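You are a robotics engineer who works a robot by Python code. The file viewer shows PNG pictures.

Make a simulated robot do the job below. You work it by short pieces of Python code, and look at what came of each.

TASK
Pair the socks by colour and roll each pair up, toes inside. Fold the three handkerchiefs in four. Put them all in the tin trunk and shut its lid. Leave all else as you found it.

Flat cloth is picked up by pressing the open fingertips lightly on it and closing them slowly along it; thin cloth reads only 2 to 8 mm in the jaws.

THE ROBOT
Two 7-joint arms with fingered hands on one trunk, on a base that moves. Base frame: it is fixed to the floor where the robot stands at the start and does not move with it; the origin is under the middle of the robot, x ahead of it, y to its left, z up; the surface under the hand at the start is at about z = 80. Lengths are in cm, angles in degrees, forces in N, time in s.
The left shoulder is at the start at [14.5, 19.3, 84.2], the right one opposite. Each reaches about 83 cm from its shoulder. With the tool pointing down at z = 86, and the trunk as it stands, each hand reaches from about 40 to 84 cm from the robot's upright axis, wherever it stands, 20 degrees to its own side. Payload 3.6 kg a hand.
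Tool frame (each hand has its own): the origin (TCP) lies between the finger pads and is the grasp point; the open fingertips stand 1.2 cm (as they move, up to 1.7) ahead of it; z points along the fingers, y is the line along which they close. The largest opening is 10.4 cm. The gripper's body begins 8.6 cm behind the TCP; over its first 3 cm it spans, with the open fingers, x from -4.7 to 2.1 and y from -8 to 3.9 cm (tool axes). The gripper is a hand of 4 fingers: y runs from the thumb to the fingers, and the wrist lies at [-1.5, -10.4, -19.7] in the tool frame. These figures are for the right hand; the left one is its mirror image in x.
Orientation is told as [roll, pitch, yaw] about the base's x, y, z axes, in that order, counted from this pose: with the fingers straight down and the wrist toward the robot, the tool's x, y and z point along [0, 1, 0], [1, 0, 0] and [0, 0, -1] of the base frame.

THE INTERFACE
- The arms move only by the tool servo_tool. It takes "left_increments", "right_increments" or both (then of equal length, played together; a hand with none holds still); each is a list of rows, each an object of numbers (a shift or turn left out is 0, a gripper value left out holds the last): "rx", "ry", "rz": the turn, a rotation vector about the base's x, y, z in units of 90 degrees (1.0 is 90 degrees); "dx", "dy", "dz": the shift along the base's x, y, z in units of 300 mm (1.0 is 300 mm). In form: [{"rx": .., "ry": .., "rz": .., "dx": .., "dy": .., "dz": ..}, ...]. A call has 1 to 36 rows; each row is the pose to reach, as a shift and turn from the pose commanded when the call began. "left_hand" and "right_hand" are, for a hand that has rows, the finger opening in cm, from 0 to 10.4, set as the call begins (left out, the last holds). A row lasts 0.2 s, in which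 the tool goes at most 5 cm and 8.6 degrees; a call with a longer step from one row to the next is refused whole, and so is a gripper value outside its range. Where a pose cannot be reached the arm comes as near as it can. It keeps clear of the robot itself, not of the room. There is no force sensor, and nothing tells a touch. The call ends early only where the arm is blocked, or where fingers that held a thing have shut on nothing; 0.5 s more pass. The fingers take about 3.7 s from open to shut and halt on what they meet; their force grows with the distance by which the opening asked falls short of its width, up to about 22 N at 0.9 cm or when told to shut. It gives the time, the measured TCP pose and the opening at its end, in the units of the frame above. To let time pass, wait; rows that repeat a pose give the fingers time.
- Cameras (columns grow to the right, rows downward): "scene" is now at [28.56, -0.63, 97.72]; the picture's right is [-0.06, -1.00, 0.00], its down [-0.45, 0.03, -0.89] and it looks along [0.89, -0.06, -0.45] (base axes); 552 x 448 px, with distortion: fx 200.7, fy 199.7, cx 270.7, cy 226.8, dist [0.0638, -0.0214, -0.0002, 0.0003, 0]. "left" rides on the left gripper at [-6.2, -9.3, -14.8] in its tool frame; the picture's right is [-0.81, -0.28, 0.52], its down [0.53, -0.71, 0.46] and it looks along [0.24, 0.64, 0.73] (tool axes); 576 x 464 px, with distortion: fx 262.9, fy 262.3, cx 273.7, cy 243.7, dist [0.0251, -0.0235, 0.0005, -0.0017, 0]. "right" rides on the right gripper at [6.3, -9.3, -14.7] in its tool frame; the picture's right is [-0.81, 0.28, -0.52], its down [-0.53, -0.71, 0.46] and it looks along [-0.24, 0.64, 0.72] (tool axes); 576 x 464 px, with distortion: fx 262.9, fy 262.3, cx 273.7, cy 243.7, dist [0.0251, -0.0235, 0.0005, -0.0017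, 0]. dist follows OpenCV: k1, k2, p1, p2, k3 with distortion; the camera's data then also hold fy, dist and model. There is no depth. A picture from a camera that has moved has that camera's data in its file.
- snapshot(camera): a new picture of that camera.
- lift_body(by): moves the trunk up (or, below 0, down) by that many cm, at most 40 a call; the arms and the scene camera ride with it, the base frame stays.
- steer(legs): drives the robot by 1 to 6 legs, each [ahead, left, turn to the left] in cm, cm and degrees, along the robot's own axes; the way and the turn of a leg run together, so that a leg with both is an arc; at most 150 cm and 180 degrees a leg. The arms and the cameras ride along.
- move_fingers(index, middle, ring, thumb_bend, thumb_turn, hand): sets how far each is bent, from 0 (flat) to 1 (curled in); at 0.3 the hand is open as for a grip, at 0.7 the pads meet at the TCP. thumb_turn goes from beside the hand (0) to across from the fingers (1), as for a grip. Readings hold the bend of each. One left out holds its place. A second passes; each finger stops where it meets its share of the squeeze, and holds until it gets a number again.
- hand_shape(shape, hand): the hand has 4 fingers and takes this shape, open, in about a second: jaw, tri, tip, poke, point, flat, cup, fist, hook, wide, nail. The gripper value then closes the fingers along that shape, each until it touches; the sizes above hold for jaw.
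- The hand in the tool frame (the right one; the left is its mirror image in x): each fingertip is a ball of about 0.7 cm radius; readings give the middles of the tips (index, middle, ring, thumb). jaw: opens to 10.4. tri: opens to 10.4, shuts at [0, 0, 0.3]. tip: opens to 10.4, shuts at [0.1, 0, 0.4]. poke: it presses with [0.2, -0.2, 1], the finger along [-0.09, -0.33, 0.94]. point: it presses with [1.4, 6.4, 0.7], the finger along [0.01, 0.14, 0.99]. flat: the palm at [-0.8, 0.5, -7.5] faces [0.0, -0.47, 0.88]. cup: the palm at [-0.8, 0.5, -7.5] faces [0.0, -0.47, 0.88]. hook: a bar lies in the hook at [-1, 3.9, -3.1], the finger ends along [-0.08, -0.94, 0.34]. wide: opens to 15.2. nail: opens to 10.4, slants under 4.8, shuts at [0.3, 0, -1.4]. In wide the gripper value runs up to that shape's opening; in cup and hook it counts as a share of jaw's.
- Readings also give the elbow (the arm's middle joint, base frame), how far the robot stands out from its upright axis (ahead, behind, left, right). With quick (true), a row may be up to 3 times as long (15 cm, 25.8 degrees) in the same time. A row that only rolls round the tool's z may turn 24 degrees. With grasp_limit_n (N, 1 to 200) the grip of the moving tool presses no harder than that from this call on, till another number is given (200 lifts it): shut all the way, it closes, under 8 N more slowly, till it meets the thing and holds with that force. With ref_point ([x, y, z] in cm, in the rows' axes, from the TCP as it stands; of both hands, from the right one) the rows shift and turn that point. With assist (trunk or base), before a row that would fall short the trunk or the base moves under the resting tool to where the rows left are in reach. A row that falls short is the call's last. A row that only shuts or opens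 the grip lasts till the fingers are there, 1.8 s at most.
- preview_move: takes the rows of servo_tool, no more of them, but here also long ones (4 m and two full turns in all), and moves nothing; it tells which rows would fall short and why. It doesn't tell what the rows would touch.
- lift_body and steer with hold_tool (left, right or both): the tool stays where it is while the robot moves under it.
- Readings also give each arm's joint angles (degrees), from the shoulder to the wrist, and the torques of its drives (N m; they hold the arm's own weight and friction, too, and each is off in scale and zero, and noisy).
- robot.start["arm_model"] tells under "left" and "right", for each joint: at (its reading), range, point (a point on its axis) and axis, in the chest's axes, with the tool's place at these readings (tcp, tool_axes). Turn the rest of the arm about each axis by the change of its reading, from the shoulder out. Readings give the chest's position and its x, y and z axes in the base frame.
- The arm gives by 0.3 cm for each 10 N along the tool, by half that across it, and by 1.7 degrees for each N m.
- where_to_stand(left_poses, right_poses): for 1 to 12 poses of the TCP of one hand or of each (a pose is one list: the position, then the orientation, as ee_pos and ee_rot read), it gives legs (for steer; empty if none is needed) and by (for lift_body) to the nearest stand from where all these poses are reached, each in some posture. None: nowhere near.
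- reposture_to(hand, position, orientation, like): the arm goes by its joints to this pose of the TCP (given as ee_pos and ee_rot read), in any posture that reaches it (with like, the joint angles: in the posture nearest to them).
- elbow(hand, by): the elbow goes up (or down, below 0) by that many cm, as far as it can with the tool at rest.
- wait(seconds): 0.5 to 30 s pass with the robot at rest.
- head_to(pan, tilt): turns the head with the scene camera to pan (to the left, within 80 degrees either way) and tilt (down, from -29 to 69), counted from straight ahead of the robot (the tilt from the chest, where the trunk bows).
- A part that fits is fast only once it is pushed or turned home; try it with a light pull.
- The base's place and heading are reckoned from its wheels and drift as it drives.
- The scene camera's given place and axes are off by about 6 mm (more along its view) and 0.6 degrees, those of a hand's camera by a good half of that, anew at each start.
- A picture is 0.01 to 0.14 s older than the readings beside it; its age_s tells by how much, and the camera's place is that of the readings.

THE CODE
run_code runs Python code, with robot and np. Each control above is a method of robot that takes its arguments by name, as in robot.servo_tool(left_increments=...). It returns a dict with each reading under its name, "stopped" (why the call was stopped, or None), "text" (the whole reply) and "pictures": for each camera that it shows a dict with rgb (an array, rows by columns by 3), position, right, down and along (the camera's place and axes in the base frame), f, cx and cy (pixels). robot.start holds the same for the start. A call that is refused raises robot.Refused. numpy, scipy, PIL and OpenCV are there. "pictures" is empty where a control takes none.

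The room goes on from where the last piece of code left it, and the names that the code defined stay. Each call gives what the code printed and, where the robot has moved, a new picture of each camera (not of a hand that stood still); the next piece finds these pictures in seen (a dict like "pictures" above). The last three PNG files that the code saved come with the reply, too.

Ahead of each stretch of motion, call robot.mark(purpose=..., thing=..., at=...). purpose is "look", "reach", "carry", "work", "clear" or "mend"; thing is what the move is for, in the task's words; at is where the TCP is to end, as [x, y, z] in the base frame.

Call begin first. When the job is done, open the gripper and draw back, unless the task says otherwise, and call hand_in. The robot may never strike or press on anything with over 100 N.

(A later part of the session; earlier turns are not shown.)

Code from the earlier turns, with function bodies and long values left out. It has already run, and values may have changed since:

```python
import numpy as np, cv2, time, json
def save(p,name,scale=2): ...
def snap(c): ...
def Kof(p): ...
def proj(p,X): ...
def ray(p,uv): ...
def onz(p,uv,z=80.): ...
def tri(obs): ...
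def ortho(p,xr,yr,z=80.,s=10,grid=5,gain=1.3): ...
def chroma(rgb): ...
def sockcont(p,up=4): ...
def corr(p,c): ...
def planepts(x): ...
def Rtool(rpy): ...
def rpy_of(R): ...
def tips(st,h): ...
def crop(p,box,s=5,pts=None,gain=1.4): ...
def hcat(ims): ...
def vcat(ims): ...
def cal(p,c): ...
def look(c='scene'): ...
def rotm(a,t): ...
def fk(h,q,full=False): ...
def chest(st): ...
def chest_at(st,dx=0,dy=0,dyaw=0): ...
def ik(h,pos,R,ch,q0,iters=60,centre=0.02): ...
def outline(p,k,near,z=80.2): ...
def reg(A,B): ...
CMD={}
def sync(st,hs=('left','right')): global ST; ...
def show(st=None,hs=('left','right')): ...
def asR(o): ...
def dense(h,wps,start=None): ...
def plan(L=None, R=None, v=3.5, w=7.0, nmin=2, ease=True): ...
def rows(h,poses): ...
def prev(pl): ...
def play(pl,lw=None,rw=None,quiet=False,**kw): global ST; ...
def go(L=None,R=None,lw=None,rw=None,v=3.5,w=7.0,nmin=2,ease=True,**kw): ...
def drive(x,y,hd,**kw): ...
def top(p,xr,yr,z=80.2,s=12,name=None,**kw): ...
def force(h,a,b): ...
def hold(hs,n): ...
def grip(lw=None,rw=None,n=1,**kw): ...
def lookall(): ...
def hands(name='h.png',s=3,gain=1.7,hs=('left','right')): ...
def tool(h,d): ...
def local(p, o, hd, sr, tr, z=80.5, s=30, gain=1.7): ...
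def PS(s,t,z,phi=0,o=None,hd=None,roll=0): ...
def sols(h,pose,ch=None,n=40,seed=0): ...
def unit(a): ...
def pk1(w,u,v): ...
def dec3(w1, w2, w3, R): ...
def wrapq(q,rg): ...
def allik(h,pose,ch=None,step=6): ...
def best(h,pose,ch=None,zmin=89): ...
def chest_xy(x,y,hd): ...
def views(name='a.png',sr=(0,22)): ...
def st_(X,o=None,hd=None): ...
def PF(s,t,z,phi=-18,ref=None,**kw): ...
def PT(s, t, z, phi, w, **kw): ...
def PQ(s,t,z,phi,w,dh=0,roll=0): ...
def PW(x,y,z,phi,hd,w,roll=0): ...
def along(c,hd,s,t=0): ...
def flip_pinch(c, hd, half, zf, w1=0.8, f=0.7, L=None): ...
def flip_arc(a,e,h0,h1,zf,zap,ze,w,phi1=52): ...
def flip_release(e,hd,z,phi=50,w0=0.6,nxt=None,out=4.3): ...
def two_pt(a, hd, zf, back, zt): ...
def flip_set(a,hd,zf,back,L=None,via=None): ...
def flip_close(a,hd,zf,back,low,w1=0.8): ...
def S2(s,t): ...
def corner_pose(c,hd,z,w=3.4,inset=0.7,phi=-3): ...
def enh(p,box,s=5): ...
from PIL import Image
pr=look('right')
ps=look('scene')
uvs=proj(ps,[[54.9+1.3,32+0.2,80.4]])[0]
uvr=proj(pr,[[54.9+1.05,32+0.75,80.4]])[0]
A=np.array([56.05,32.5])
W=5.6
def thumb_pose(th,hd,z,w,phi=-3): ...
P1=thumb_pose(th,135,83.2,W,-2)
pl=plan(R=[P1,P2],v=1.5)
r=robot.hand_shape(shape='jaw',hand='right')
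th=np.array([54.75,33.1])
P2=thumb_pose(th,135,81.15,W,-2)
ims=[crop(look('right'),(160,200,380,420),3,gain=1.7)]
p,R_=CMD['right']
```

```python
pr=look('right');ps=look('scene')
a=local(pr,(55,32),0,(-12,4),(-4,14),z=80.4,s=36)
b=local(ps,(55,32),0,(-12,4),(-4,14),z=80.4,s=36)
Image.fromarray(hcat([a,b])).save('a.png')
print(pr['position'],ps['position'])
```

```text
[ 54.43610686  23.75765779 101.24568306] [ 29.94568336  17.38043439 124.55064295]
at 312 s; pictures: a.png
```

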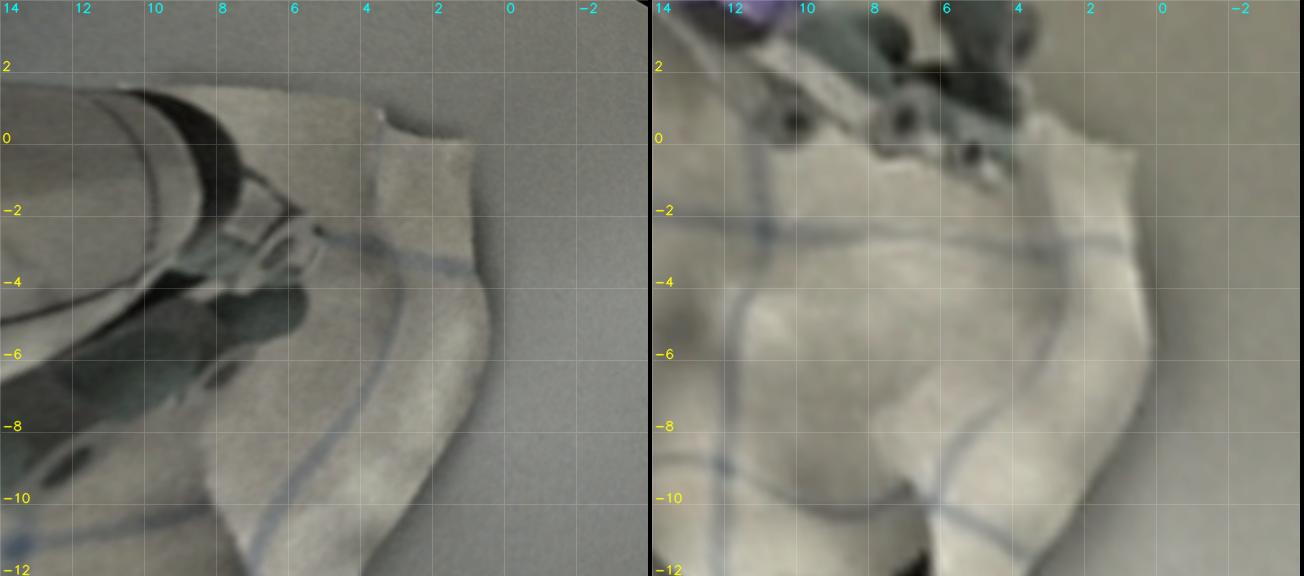

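```python
th=np.array([53.7,33.5]);W=6.0;HD=100
P1=thumb_pose(th,HD,83.6,W,0.3);P2=thumb_pose(th,HD,81.0,W,0.3)
robot.mark(purpose='mend',thing='white handkerchief',at=P2[0].tolist())
go(R=[(P1[0]+[0,-0.6,1.0],P1[1])],rw=W,v=0.6,w=4,grasp_limit_n=200,quiet=True)
go(R=[P2],v=0.9,nmin=3)
ims=[crop(look('right'),(160,200,380,420),3,gain=1.7)]
p=CMD['right'][0]
go(R=[(np.array([*along(p,HD,0.7),81.0]),None)],rw=1.8,nmin=8,ease=False,grasp_limit_n=7)
ims.append(crop(look('right'),(160,200,380,420),3,gain=1.7))
Image.fromarray(hcat(ims)).save('h.png')
Image.fromarray(crop(look('scene'),(110,130,250,260),7,gain=1.6)).save('s.png')
```

```text
t 316.3 stopped None base [14.73, 16.81, 5.3] chest [19.95, 16.84, 118.08] out [49.0, 26.0, 54.0, 26.0]
right [53.04, 37.24, 81.2] [0.1, 0.0, 100.3] cmd [53.05 37.16 81.  ] w 5.96 q [88.7, 8.0, -84.3, 88.5, 73.0, -55.1, -19.8] el [51.0, -1.1, 102.1]
   tips [[51.8, 40.78, 80.78], [53.43, 41.11, 80.82], [55.17, 41.41, 81.18], [53.73, 33.49, 80.87]] tq [12.99, -2.39, 4.96, 2.97, 0.04, 0.32, 0.05]
t 319.3 stopped None base [14.74, 16.81, 5.3] chest [19.95, 16.84, 118.08] out [49.0, 26.0, 54.0, 26.0]
right [52.96, 37.84, 81.17] [0.2, 0.3, 100.3] cmd [52.93 37.85 81.  ] w 1.61 q [88.8, 6.7, -84.4, 87.4, 72.7, -55.4, -19.5] el [51.0, -0.4, 102.2]
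   tips [[52.16, 38.96, 80.83], [53.86, 39.43, 80.83], [55.53, 39.14, 81.01], [53.17, 36.33, 80.99]] tq [13.63, -3.34, 4.59, 2.39, 0.06, 0.31, -0.01]
at 319 s; pictures: scene, right, h.png, s.png
```

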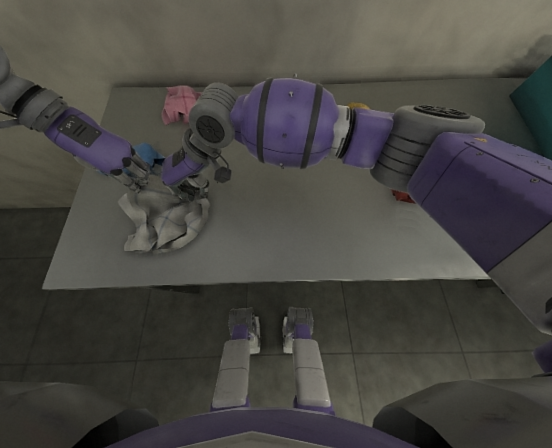

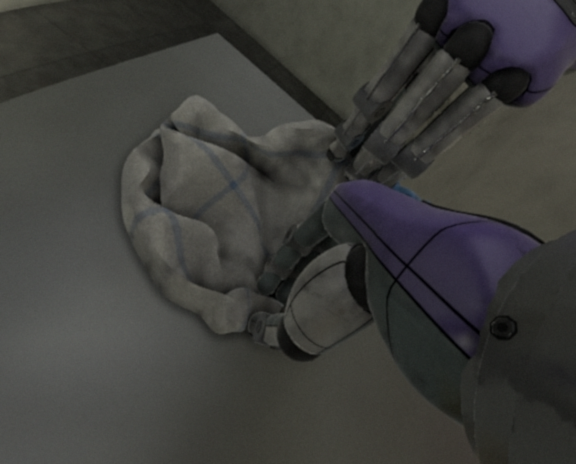

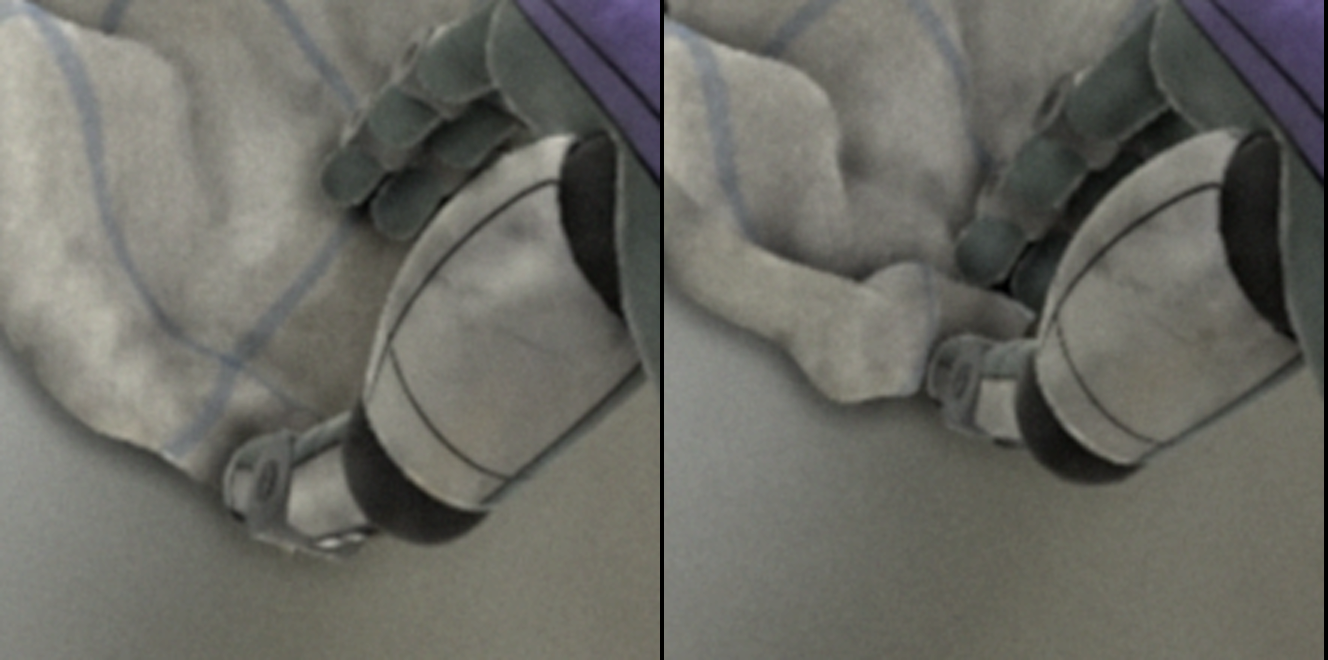

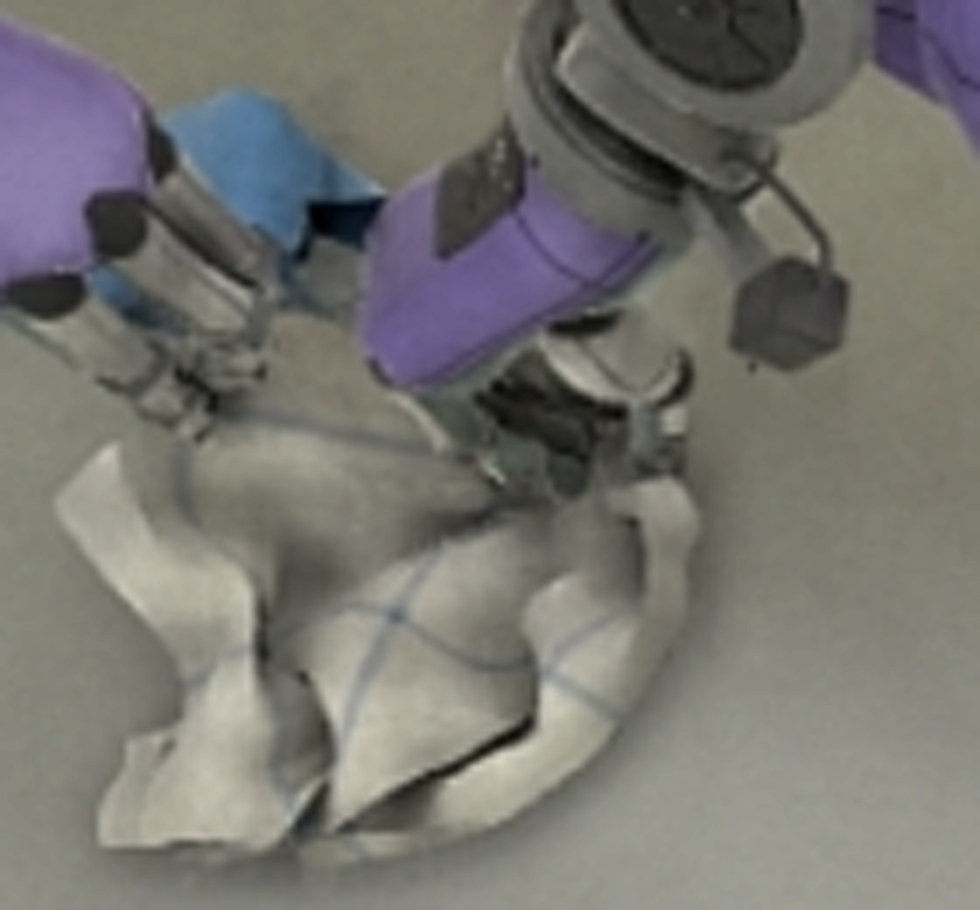

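```python
grip(rw=0,n=1,grasp_limit_n=7)
ims=[crop(look('right'),(160,200,380,420),3,gain=1.7)]
robot.mark(purpose='work',thing='white handkerchief',at=[52.5,35.5,87])
p,R_=CMD['right']
go(R=[(p+[0,0,2],None),(p+[-0.5,-2.0,6],Rtool([0,0,106]))],v=1.2)
ims.append(crop(look('right'),(160,200,380,420),3,gain=1.7))
Image.fromarray(hcat(ims)).save('h.png')
```

```text
t 320.0 stopped None base [14.74, 16.82, 5.3] chest [19.96, 16.86, 118.08] out [49.0, 26.0, 54.0, 26.0]
right [52.96, 37.89, 81.1] [0.2, 0.3, 100.3] cmd [52.93 37.85 81.  ] w 1.2 q [88.7, 6.7, -84.4, 87.3, 72.7, -55.3, -19.6] el [50.9, -0.4, 102.1]
   tips [[52.26, 38.6, 80.84], [53.84, 39.2, 80.75], [55.63, 39.13, 81.0], [52.97, 37.13, 81.02]] tq [13.21, -2.76, 5.29, 2.35, 0.13, 0.25, -0.08]
t 322.2 stopped None base [14.74, 16.82, 5.3] chest [20.0, 16.86, 117.96] out [49.0, 26.0, 54.0, 28.0]
right [52.4, 35.85, 87.0] [0.3, 0.1, 106.0] cmd [52.43 35.85 87.  ] w 0.38 q [94.5, 10.3, -81.3, 94.7, 80.5, -61.1, -22.0] el [52.4, -2.3, 105.0]
   tips [[51.51, 36.31, 86.66], [53.31, 36.69, 86.64], [55.03, 36.94, 86.9], [52.57, 35.2, 86.92]] tq [15.15, -2.2, 6.85, 3.02, 0.26, 0.53, 0.07]
at 322 s; pictures: scene, right, h.png
```

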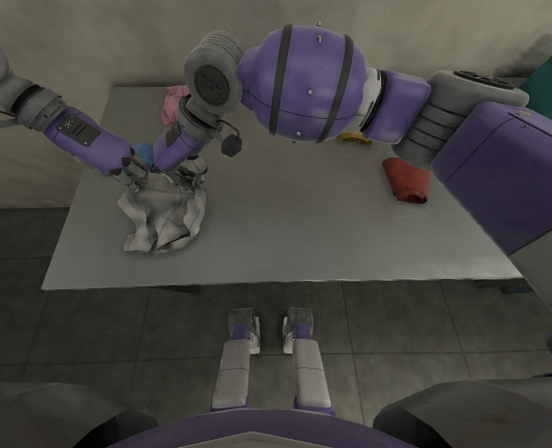

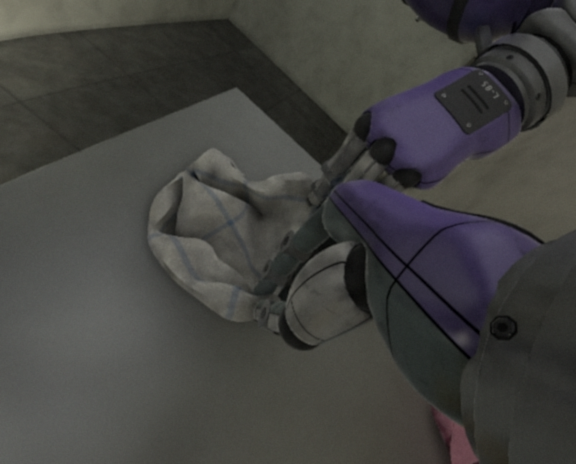

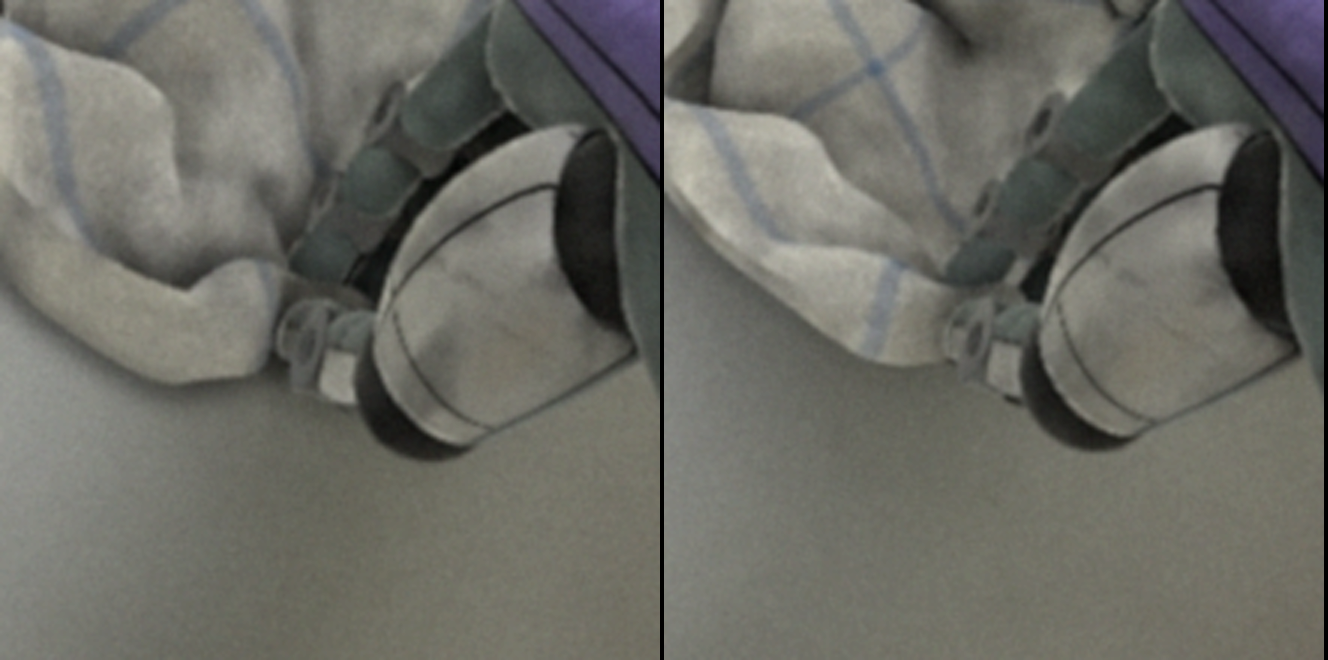

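```python
HW=5.3
UU=np.array([np.cos(np.radians(HW)),np.sin(np.radians(HW)),0]);NN=np.array([-UU[1],UU[0],0]);ZZ=np.array([0,0,1.])
def Wp(s,t,z): return s*UU+t*NN+z*ZZ
def toW(p): p=np.array(p,float);return np.stack([p@UU,p@NN,p[...,2]],-1)
print(toW(CMD['left'][0]),toW(CMD['right'][0]))
L=[(Wp(55,39,97),Rtool([0,0,-103])),(Wp(56,28,105),Rtool([0,0,-100])),(Wp(58,11.5,106),Rtool([0,0,-98]))]
R=[(Wp(55.5,25.5,96.5),Rtool([0,0,105])),(Wp(56,13.5,105),Rtool([0,0,104])),(Wp(58,-3.5,106),Rtool([0,0,103]))]
pl=plan(L=L,R=R,v=2.6);ok=prev(pl)
for s in (48,62):
  for z in (81.5,93):
    print(s,z,best('left',(Wp(s,12,z),Rtool([0,0,-98])),chest_xy(14.73,16.82,5.3)),best('right',(Wp(s,-4,z),Rtool([0,0,103])),chest_xy(14.73,16.82,5.3)))
```

```text
[54.70116487 42.40853053 87.98      ] [55.52005924 30.85634999 87.        ]
19 rows: every row is in reach
left fingertips at the last pose, as now bent (base frame): [[55.9, 16.5, 105.6], [58.0, 16.5, 105.5], [59.5, 16.5, 106.0], [56.8, 17.8, 105.6]]
right fingertips at the last pose, as now bent (base frame): [[57.2, 2.4, 105.6], [59.0, 2.7, 105.7], [60.7, 2.8, 105.9], [58.2, 1.2, 105.9]]
48 81.5 (array([ 87.64623793,  36.09168685, -88.38191654, 120.40412735,
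        74.58189709, -53.67195541, -23.60547006]), array([ 41.72966138,  54.27819348, 103.49592992]), np.float64(58.618083464585936)) (array([ 86.19383224,  75.44192557, -87.64606244, 124.05378826,
       101.24392584, -49.10284513, -63.35962592]), array([ 35.266793  , -30.67644114, 111.50706147]), np.float64(59.35393755625934))
48 93 (array([110.40819078,  37.14495426, -91.01635253, 128.34834172,
        90.71184992, -53.30685576, -14.92559307]), array([ 44.77868709,  55.04970188, 113.4641262 ]), np.float64(55.983647474408244)) (array([104.11257118,  81.10447002, -84.59183478, 132.25331257,
       112.6099351 , -61.40440136, -55.34521657]), array([ 33.76399277, -31.7275106 , 115.44428021]), np.float64(51.39006490065168))
62 81.5 (array([ 95.23700707,  26.96014359, -86.53007312,  88.45113226,
        98.17385972, -56.45127001, -51.38436797]), array([ 45.76938281,  50.15525857, 105.9264114 ]), np.float64(49.960143591833344)) (array([ 90.65557029,  56.25453851, -80.7605295 ,  92.74251819,
       110.51802535, -62.36998493, -73.79031507]), array([ 43.37880063, -24.79277987, 108.38350926]), np.float64(52.63001507490512))
62 93 (array([108.49648666,  29.44532573, -84.97921089,  95.84046162,
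       106.09526654, -62.44433583, -43.07656947]), array([ 46.96574568,  51.5266766 , 112.56421194]), np.float64(52.44532572985872)) (array([103.93819036,  60.32568203, -79.21053755, 100.07015022,
       115.76238229, -71.57585817, -64.2120227 ]), array([ 43.29449356, -26.15210654, 113.19957081]), np.float64(43.42414182684547))
at 322 s; pictures: scene
```

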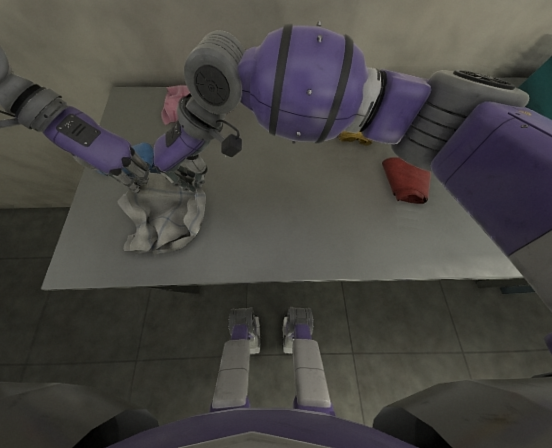

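```python
robot.mark(purpose='work',thing='white handkerchief',at=L[-1][0].tolist())
play(pl)
Image.fromarray(crop(look('scene'),(170,20,450,280),4,gain=1.6)).save('s.png')
Image.fromarray(hcat([crop(look(c),(100,100,476,464),1.8,gain=1.5) for c in('left','right')])).save('b.png')
```

```text
t 326.4 stopped None base [14.74, 16.82, 5.3] chest [20.0, 16.87, 117.94] out [51.0, 26.0, 35.0, 53.0]
left [56.69, 16.8, 106.0] [0.2, 0.1, -97.9] cmd [ 56.69  16.81 106.  ] w 0.0 q [99.5, 20.8, -49.5, 104.1, 96.0, -92.6, -23.8] el [48.1, 47.8, 109.3]
   tips [[55.92, 16.52, 105.57], [57.92, 16.51, 105.44], [59.49, 16.58, 105.97], [56.87, 17.75, 105.49]] tq [12.44, 0.65, 5.74, 0.59, 0.29, 0.36, 0.03]
right [58.06, 1.9, 105.97] [0.1, -0.1, 103.2] cmd [ 58.08   1.87 106.  ] w 0.38 q [102.3, 60.5, -53.5, 108.6, 118.4, -89.4, -46.4] el [43.0, -26.5, 114.0]
   tips [[57.19, 2.41, 105.63], [59.01, 2.7, 105.62], [60.7, 2.78, 105.88], [58.2, 1.25, 105.89]] tq [12.97, 0.93, 6.13, 0.49, 0.43, 0.29, 0.05]
at 327 s; pictures: scene, right, left, s.png, b.png
```

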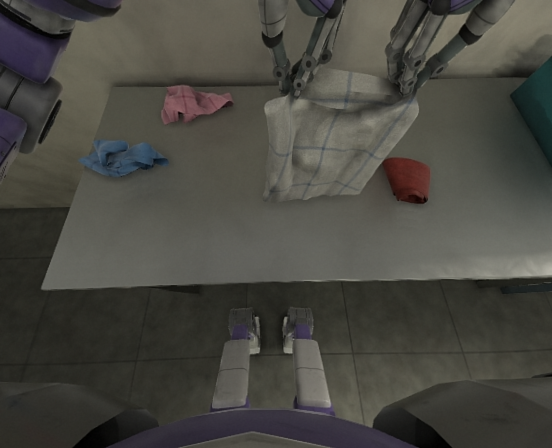

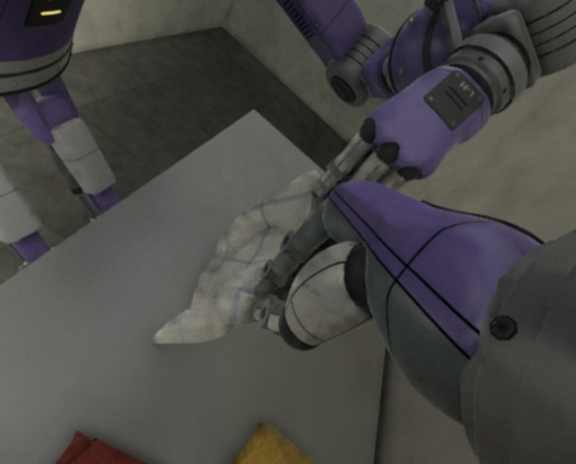

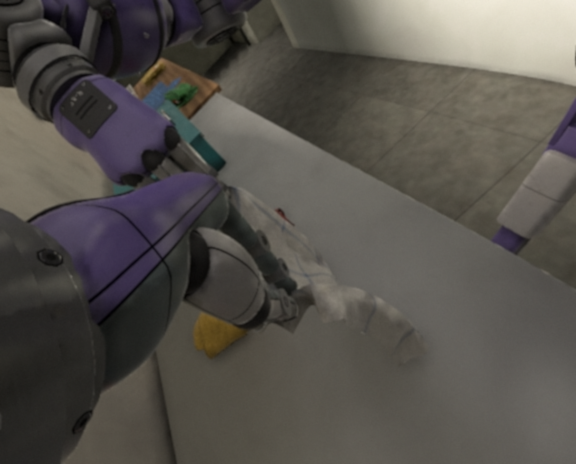

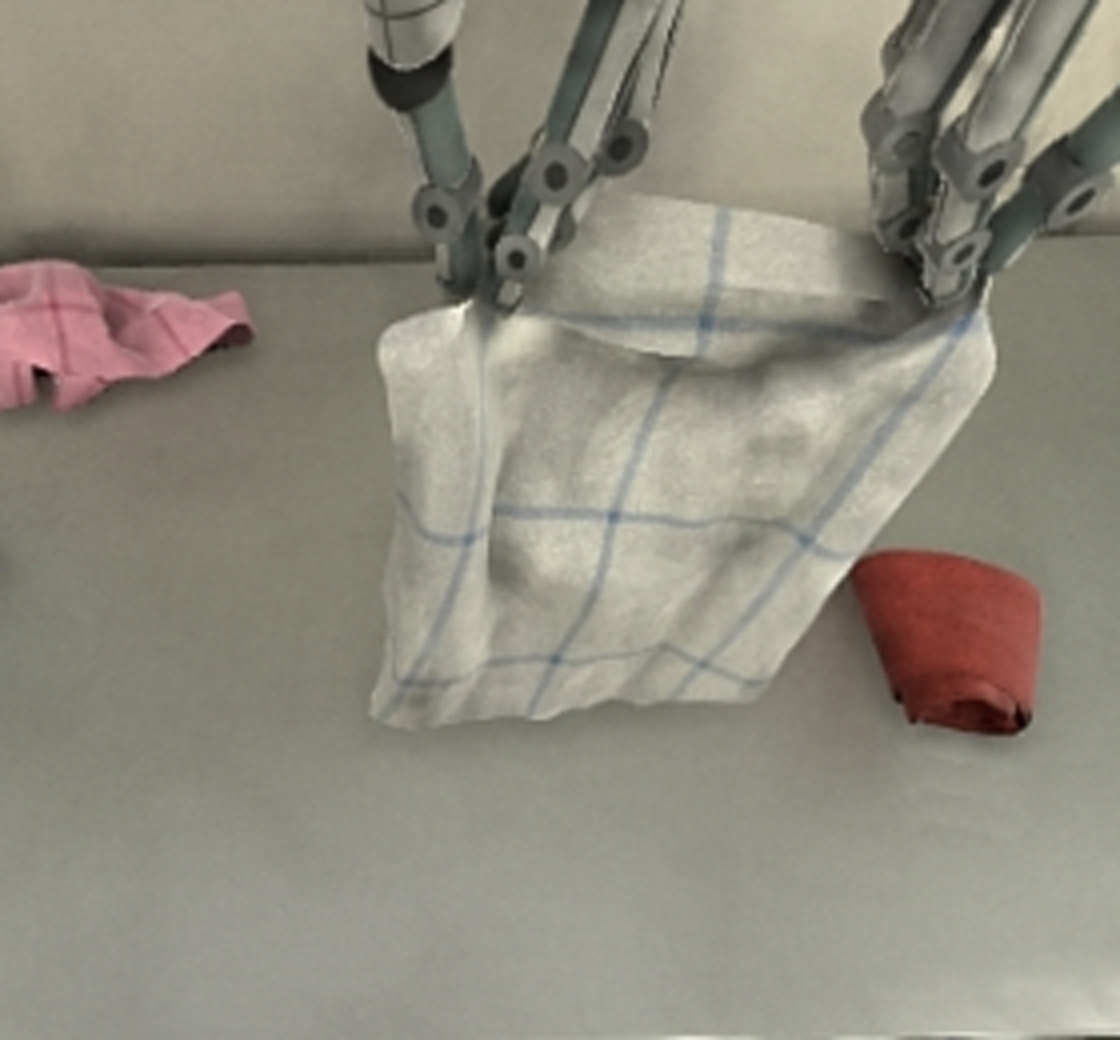

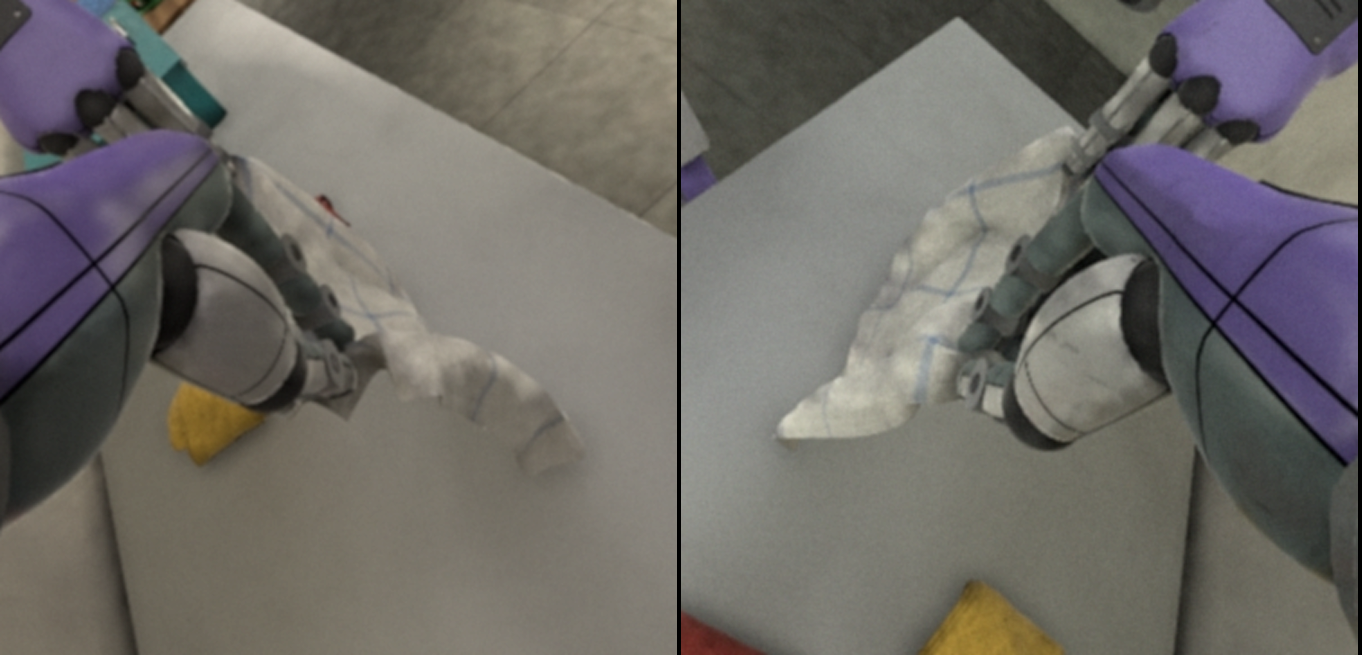

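```python
ps=look('scene');pl_=look('left');pr=look('right')
X,e=tri([(ps,(263,198.8)),(pl_,(394.4,363.9))]);print(toW(X),e)
X,e=tri([(ps,(359.3,195)),(pr,(155,341.7))]);print(toW(X),e)
# centre crossing
X,e=tri([(ps,(170+614/4,20+517/4)),(pr,(100+(985-681)/1.8,100+230/1.8))]);print('centre',toW(X),e)
X,e=tri([(ps,(170+706/4,20+322/4)),(pl_,(100+330/1.8,100+232/1.8))]);print('?',toW(X),e)
X,e=tri([(ps,(170+806/4,20+540/4)),(pr,(100+(948-681)/1.8,100+297/1.8))]);print('?',toW(X),e)
def vert(p,s0,tr,zr,sc=24,gain=1.6):
    tt=tr[1]-np.arange(int((tr[1]-tr[0])*sc))/sc;zz=zr[1]-np.arange(int((zr[1]-zr[0])*sc))/sc
    Z,T=np.meshgrid(zz,tt,indexing='ij')
    X=(s0*UU+T[...,None]*NN+Z[...,None]*ZZ).reshape(-1,3)
    uv=proj(p,X).astype(np.float32)
    im=cv2.remap(p['rgb'],uv[:,0].reshape(Z.shape),uv[:,1].reshape(Z.shape),cv2.INTER_CUBIC)
    im=np.clip(im*float(gain),0,255).astype(np.uint8);ov=im.copy()
    for a in range(int(np.ceil(zr[0]/2))*2,int(zr[1])+1,2): v=int((zr[1]-a)*sc);cv2.line(ov,(0,v),(im.shape[1],v),(255,255,255),1)
    for a in range(int(np.ceil(tr[0]/2))*2,int(tr[1])+1,2): v=int((tr[1]-a)*sc);cv2.line(ov,(v,0),(v,im.shape[0]),(255,255,255),1)
    im=cv2.addWeighted(ov,.15,im,.85,0)
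    for a in range(int(np.ceil(zr[0]/2))*2,int(zr[1])+1,2): cv2.putText(im,str(a),(2,int((zr[1]-a)*sc)-2),0,.42,(255,255,0),1,cv2.LINE_AA)
    for a in range(int(np.ceil(tr[0]/2))*2,int(tr[1])+1,2): cv2.putText(im,str(a),(int((tr[1]-a)*sc)+2,12),0,.42,(0,255,255),1,cv2.LINE_AA)
    return im
Image.fromarray(vert(ps,56.5,(-12,22),(78,112))).save('v.png')
```

```text
[56.00630766 15.3414171  80.33751854] [1.08 1.08]
[53.91964674 -4.70219249 85.1507539 ] [0.55 0.55]
centre [54.88283871  6.77786011 99.8212573 ] [1.46 1.46]
? [ 54.86006761   5.49134438 105.41321143] [0.81 0.81]
? [ 54.24772302   0.2296907  100.33749481] [2.44 2.44]
at 327 s; pictures: v.png
```

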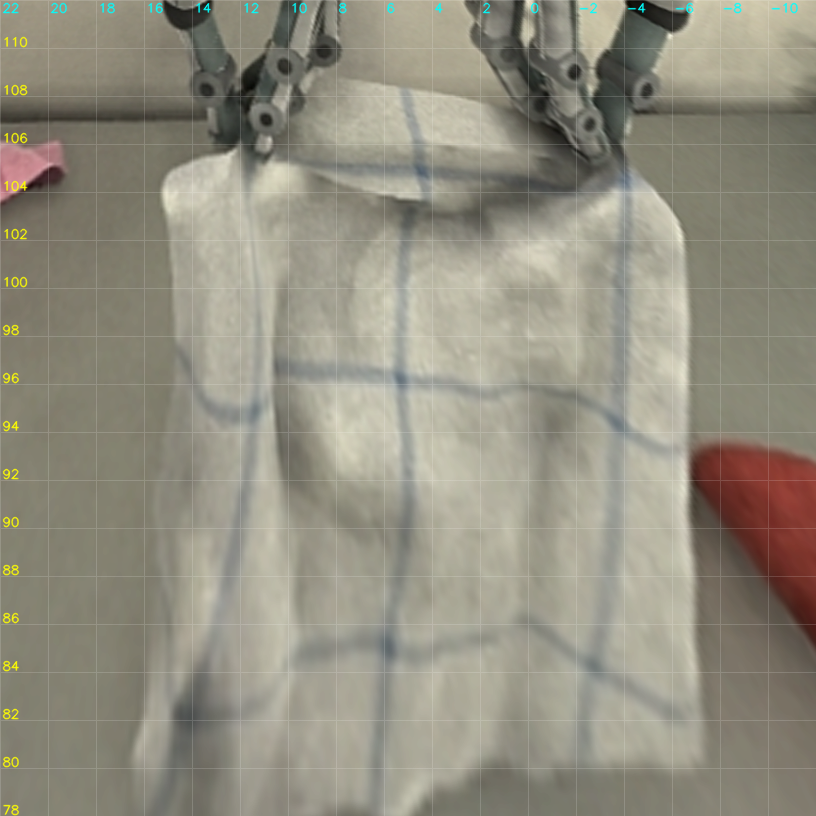

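```python
TL,TR=12.7,-4.5
RL,RR=Rtool([0,0,-92]),Rtool([0,0,100])
path=[(65.5,105.5),(63,101),(56.5,96),(50,92.5)]
L=[(Wp(s,TL,z-0.3),RL) for s,z in path];R=[(Wp(s+0.5,TR,z),RR) for s,z in path]
pl=plan(L=L,R=R,v=1.8)
if prev(pl):
    robot.mark(purpose='work',thing='white handkerchief',at=L[-1][0].tolist())
    play(pl)
def wtop(p,sr,tr,z=80.4,s=24,gain=1.6): return local(p,(0,0),HW,sr,tr,z=z,s=s,gain=gain)
Image.fromarray(crop(look('scene'),(190,80,420,280),4.5,gain=1.6)).save('s.png')
Image.fromarray(hcat([crop(look(c),(100,100,476,464),1.8,gain=1.5) for c in('left','right')])).save('b.png')
Image.fromarray(hcat([wtop(look(c),(40,68),(-12,20),s=20) for c in('left','right')])).save('a.png')
```

```text
19 rows: every row is in reach
left fingertips at the last pose, as now bent (base frame): [[47.9, 16.9, 91.8], [49.9, 17.1, 91.7], [51.4, 17.3, 92.2], [48.6, 18.3, 91.8]]
right fingertips at the last pose, as now bent (base frame): [[49.9, 0.7, 92.1], [51.7, 1.0, 92.2], [53.4, 0.9, 92.4], [50.8, -0.5, 92.4]]
t 331.3 stopped None base [14.73, 16.81, 5.3] chest [19.96, 16.86, 118.08] out [42.0, 26.0, 41.0, 56.0]
left [48.68, 17.16, 92.23] [0.1, -0.1, -91.9] cmd [48.61 17.26 92.2 ] w 0.0 q [77.5, 31.2, -56.7, 126.8, 76.7, -80.6, -15.8] el [40.9, 52.3, 100.3]
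   tips [[47.94, 16.8, 91.8], [50.1, 16.66, 91.6], [51.48, 17.24, 92.19], [48.69, 18.09, 91.85]] tq [9.86, 1.59, 5.6, 1.3, 0.02, -0.31, 0.05]
right [50.75, 0.31, 92.49] [0.0, -0.3, 100.2] cmd [50.7   0.18 92.5 ] w 0.34 q [80.4, 77.1, -59.2, 127.3, 109.3, -65.7, -53.4] el [34.5, -31.1, 112.6]
   tips [[50.04, 1.03, 92.05], [51.72, 1.27, 92.18], [53.43, 1.05, 92.4], [50.89, -0.25, 92.42]] tq [8.0, 6.85, 5.69, 0.47, 0.06, -0.36, -0.03]
at 331 s; pictures: scene, right, left, s.png, b.png, a.png
```

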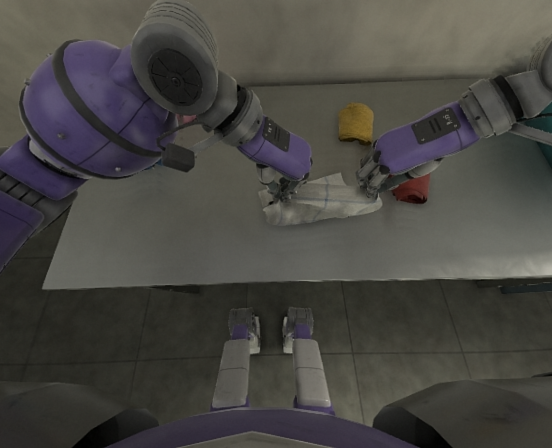

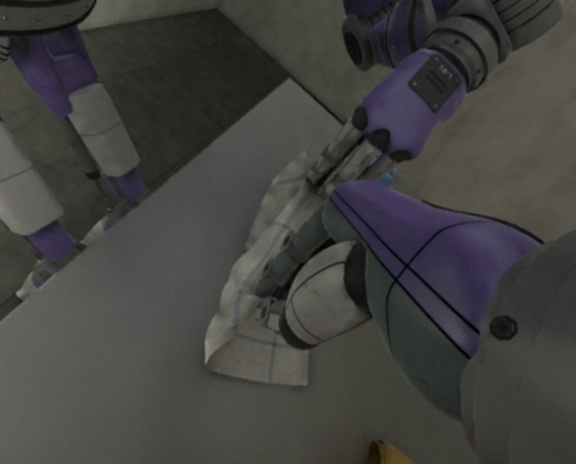

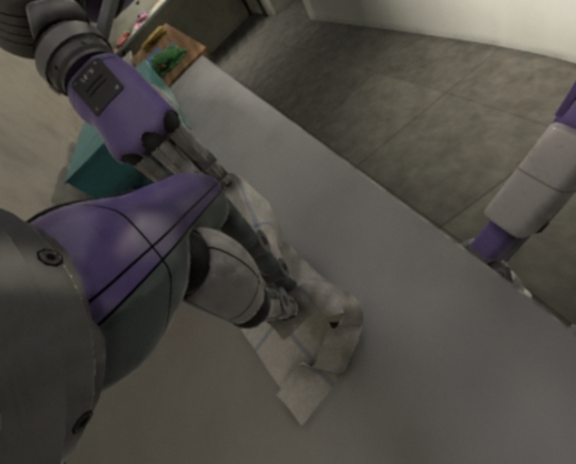

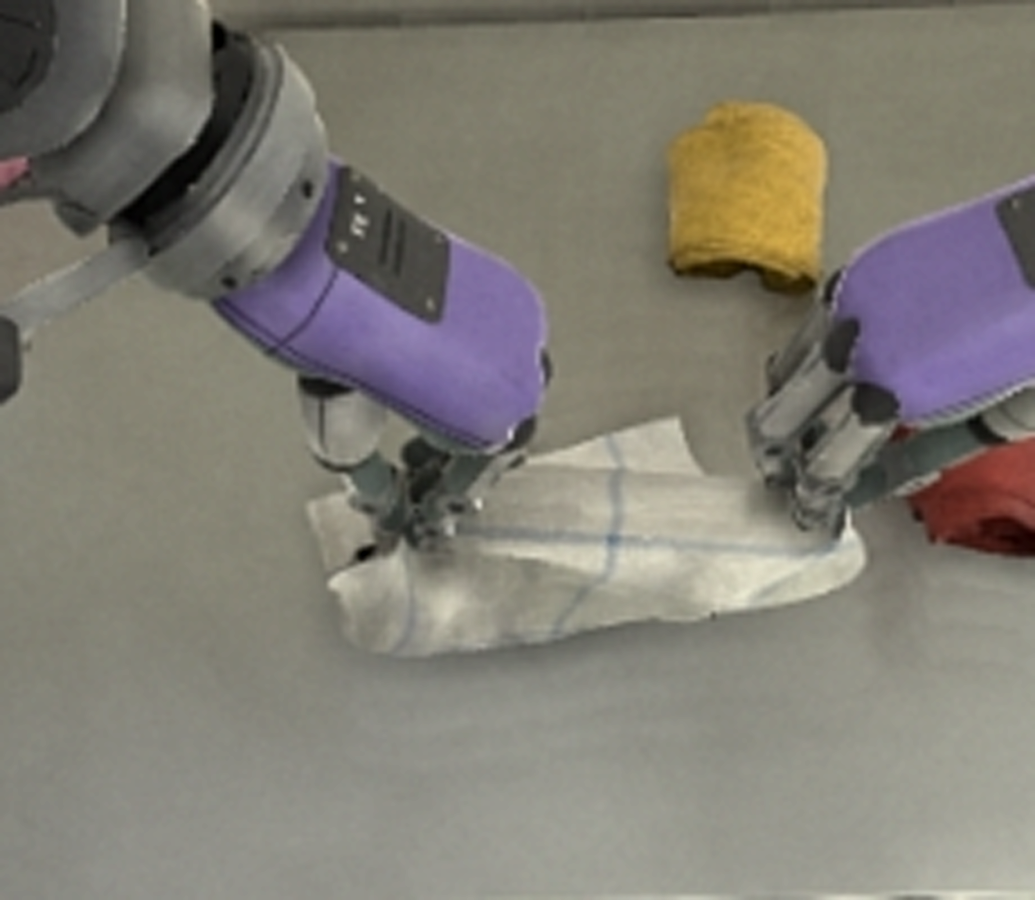

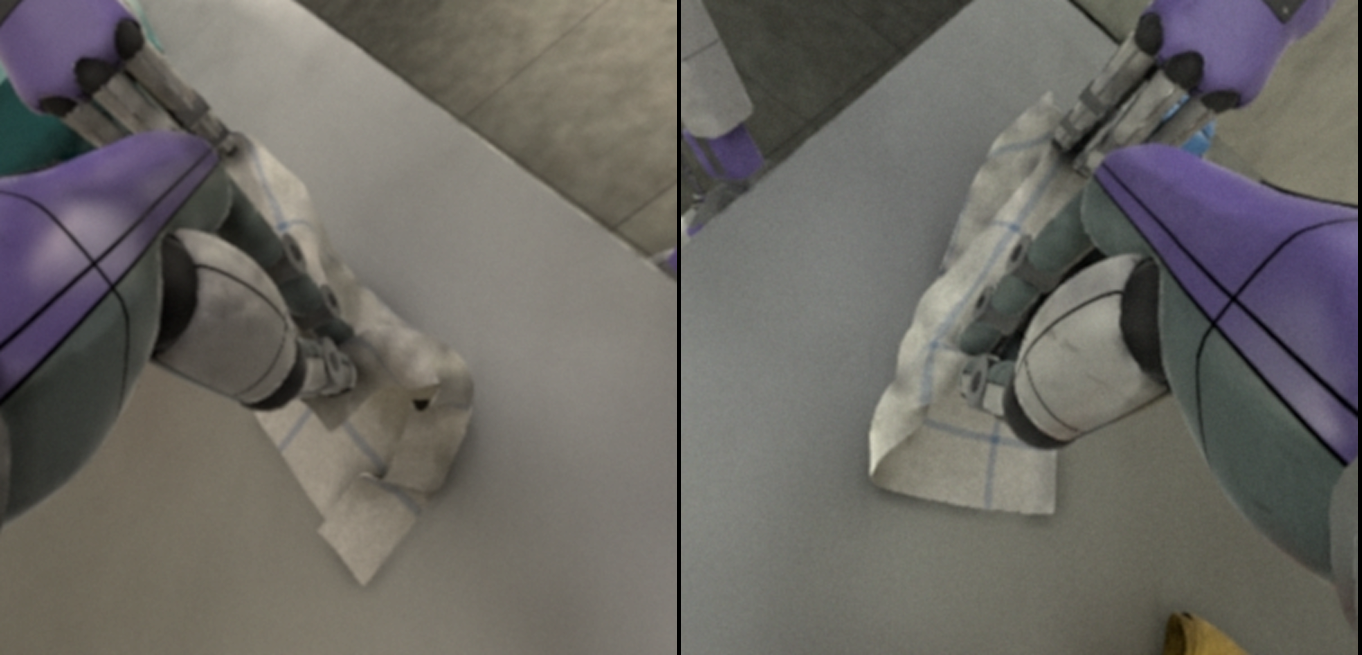

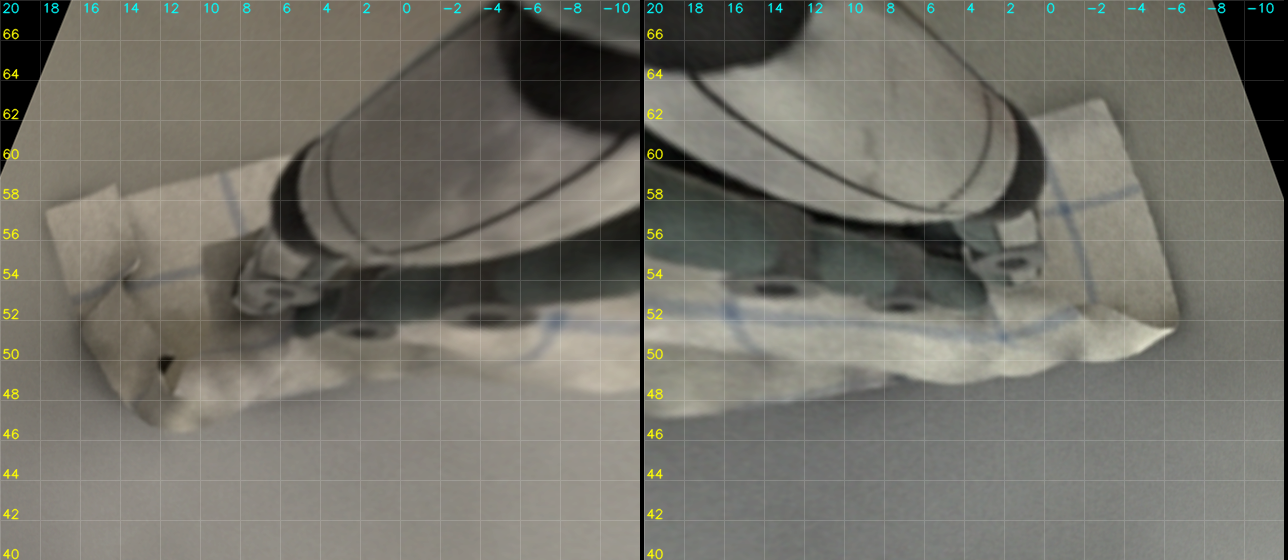

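```python
TL,TR=14.5,-2.9
path=[(60,100),(70.5,105.5),(66,100.5),(57,93),(48.5,86),(43,83)]
L=[(Wp(s,TL,z+(0.8 if z>90 else 0)),RL) for s,z in path];R=[(Wp(s-0.5,TR,z),RR) for s,z in path]
pl=plan(L=L,R=R,v=2.4);print(len(pl['left']),prev(pl))
ch=chest_xy(14.73,16.82,5.3)
print(best('left',L[-1],ch),best('right',R[-1],ch))
print([j['range'] for j in robot.start['arm_model']['left']['joints']] if 'joints' in robot.start['arm_model']['left'] else robot.start['arm_model']['left'])
```

```text
28 rows: every row is in reach
left fingertips at the last pose, as now bent (base frame): [[40.8, 18.0, 82.6], [42.9, 18.0, 82.4], [44.3, 18.4, 83.0], [41.5, 19.3, 82.6]]
right fingertips at the last pose, as now bent (base frame): [[41.8, 1.7, 82.5], [43.5, 2.0, 82.7], [45.3, 1.7, 82.9], [42.7, 0.4, 82.9]]
28 True
(array([ 80.87454943,  43.36004298, -85.28125816, 134.99143763,
        61.8894846 , -57.09348034,  -9.34416502]), array([ 37.98853909,  57.24801676, 102.48925745]), np.float64(57.906519664318836)) (array([ 38.98396197,  79.19316983, -41.45265861, 136.98582623,
        89.3998897 , -52.06787649, -52.51312413]), array([ 29.8451992 , -31.98069882, 109.96464656]), np.float64(62.932123507289035))
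{'at': [161.26, 33.15, -65.02, 91.75, 80.38, -108.63, 54.78], 'range': [[-66.0, 170.0], [-23.0, 147.0], [-147.0, 147.0], [2.0, 144.0], [-164.0, 164.0], [-115.0, 115.0], [-172.0, 172.0]], 'point': [[2.0, 12.46, 0.0], [2.0, 19.26, 0.0], [4.52, 24.38, 7.42], [9.69, 34.11, 26.5], [8.16, 28.49, 34.22], [3.29, 13.31, 45.59], [8.75, 13.31, 44.9]], 'axis': [[0.0, -1.0, 0.0], [-0.947, 0.0, 0.3213], [-0.269, -0.5468, -0.7928], [0.9326, -0.3536, -0.0726], [0.2487, 0.7753, -0.5806], [-0.1021, -0.5751, -0.8117], [-0.9922, -0.0001, 0.1249]], 'slides': [False, False, False, False, False, False, False], 'tcp': [24.72, 11.82, 39.33], 'tool_axes': [[0.0001, 1.0, 0.0019], [0.6968, -0.0014, 0.7172], [0.7172, 0.0013, -0.6968]]}
at 331 s; pictures: scene
```

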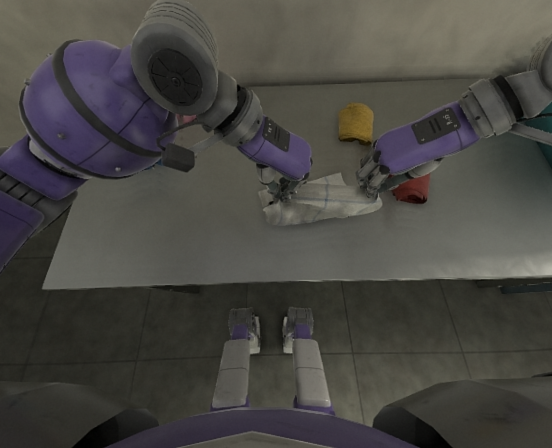

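```python
robot.mark(purpose='mend',thing='white handkerchief',at=L[1][0].tolist())
go(L=L[:2],R=R[:2],v=2.4)
Image.fromarray(crop(look('scene'),(190,10,420,220),4.5,gain=1.6)).save('s.png')
Image.fromarray(hcat([crop(look(c),(100,100,476,464),1.8,gain=1.5) for c in('left','right')])).save('b.png')
```

```text
t 334.3 stopped None base [14.74, 16.82, 5.3] chest [20.0, 16.86, 117.97] out [62.0, 26.0, 34.0, 46.0]
left [68.83, 20.84, 106.32] [-0.1, -0.2, -92.0] cmd [ 68.86  20.95 106.3 ] w 0.0 q [105.8, 16.4, -49.2, 72.9, 93.3, -94.9, -42.9] el [49.5, 45.6, 112.5]
   tips [[68.09, 20.48, 105.89], [70.24, 20.34, 105.69], [71.63, 20.91, 106.27], [68.84, 21.77, 105.94]] tq [14.47, 2.1, 5.84, 1.14, -0.45, -0.2, -0.04]
right [69.94, 3.72, 105.48] [0.1, -0.3, 100.3] cmd [ 69.97   3.58 105.5 ] w 0.34 q [107.9, 42.5, -56.7, 76.8, 109.5, -95.4, -57.1] el [49.7, -19.1, 114.3]
   tips [[69.23, 4.44, 105.05], [70.9, 4.68, 105.17], [72.62, 4.46, 105.39], [70.08, 3.16, 105.41]] tq [17.0, 3.42, 5.86, 1.11, -0.1, -0.49, 0.01]
at 335 s; pictures: scene, right, left, s.png, b.png
```

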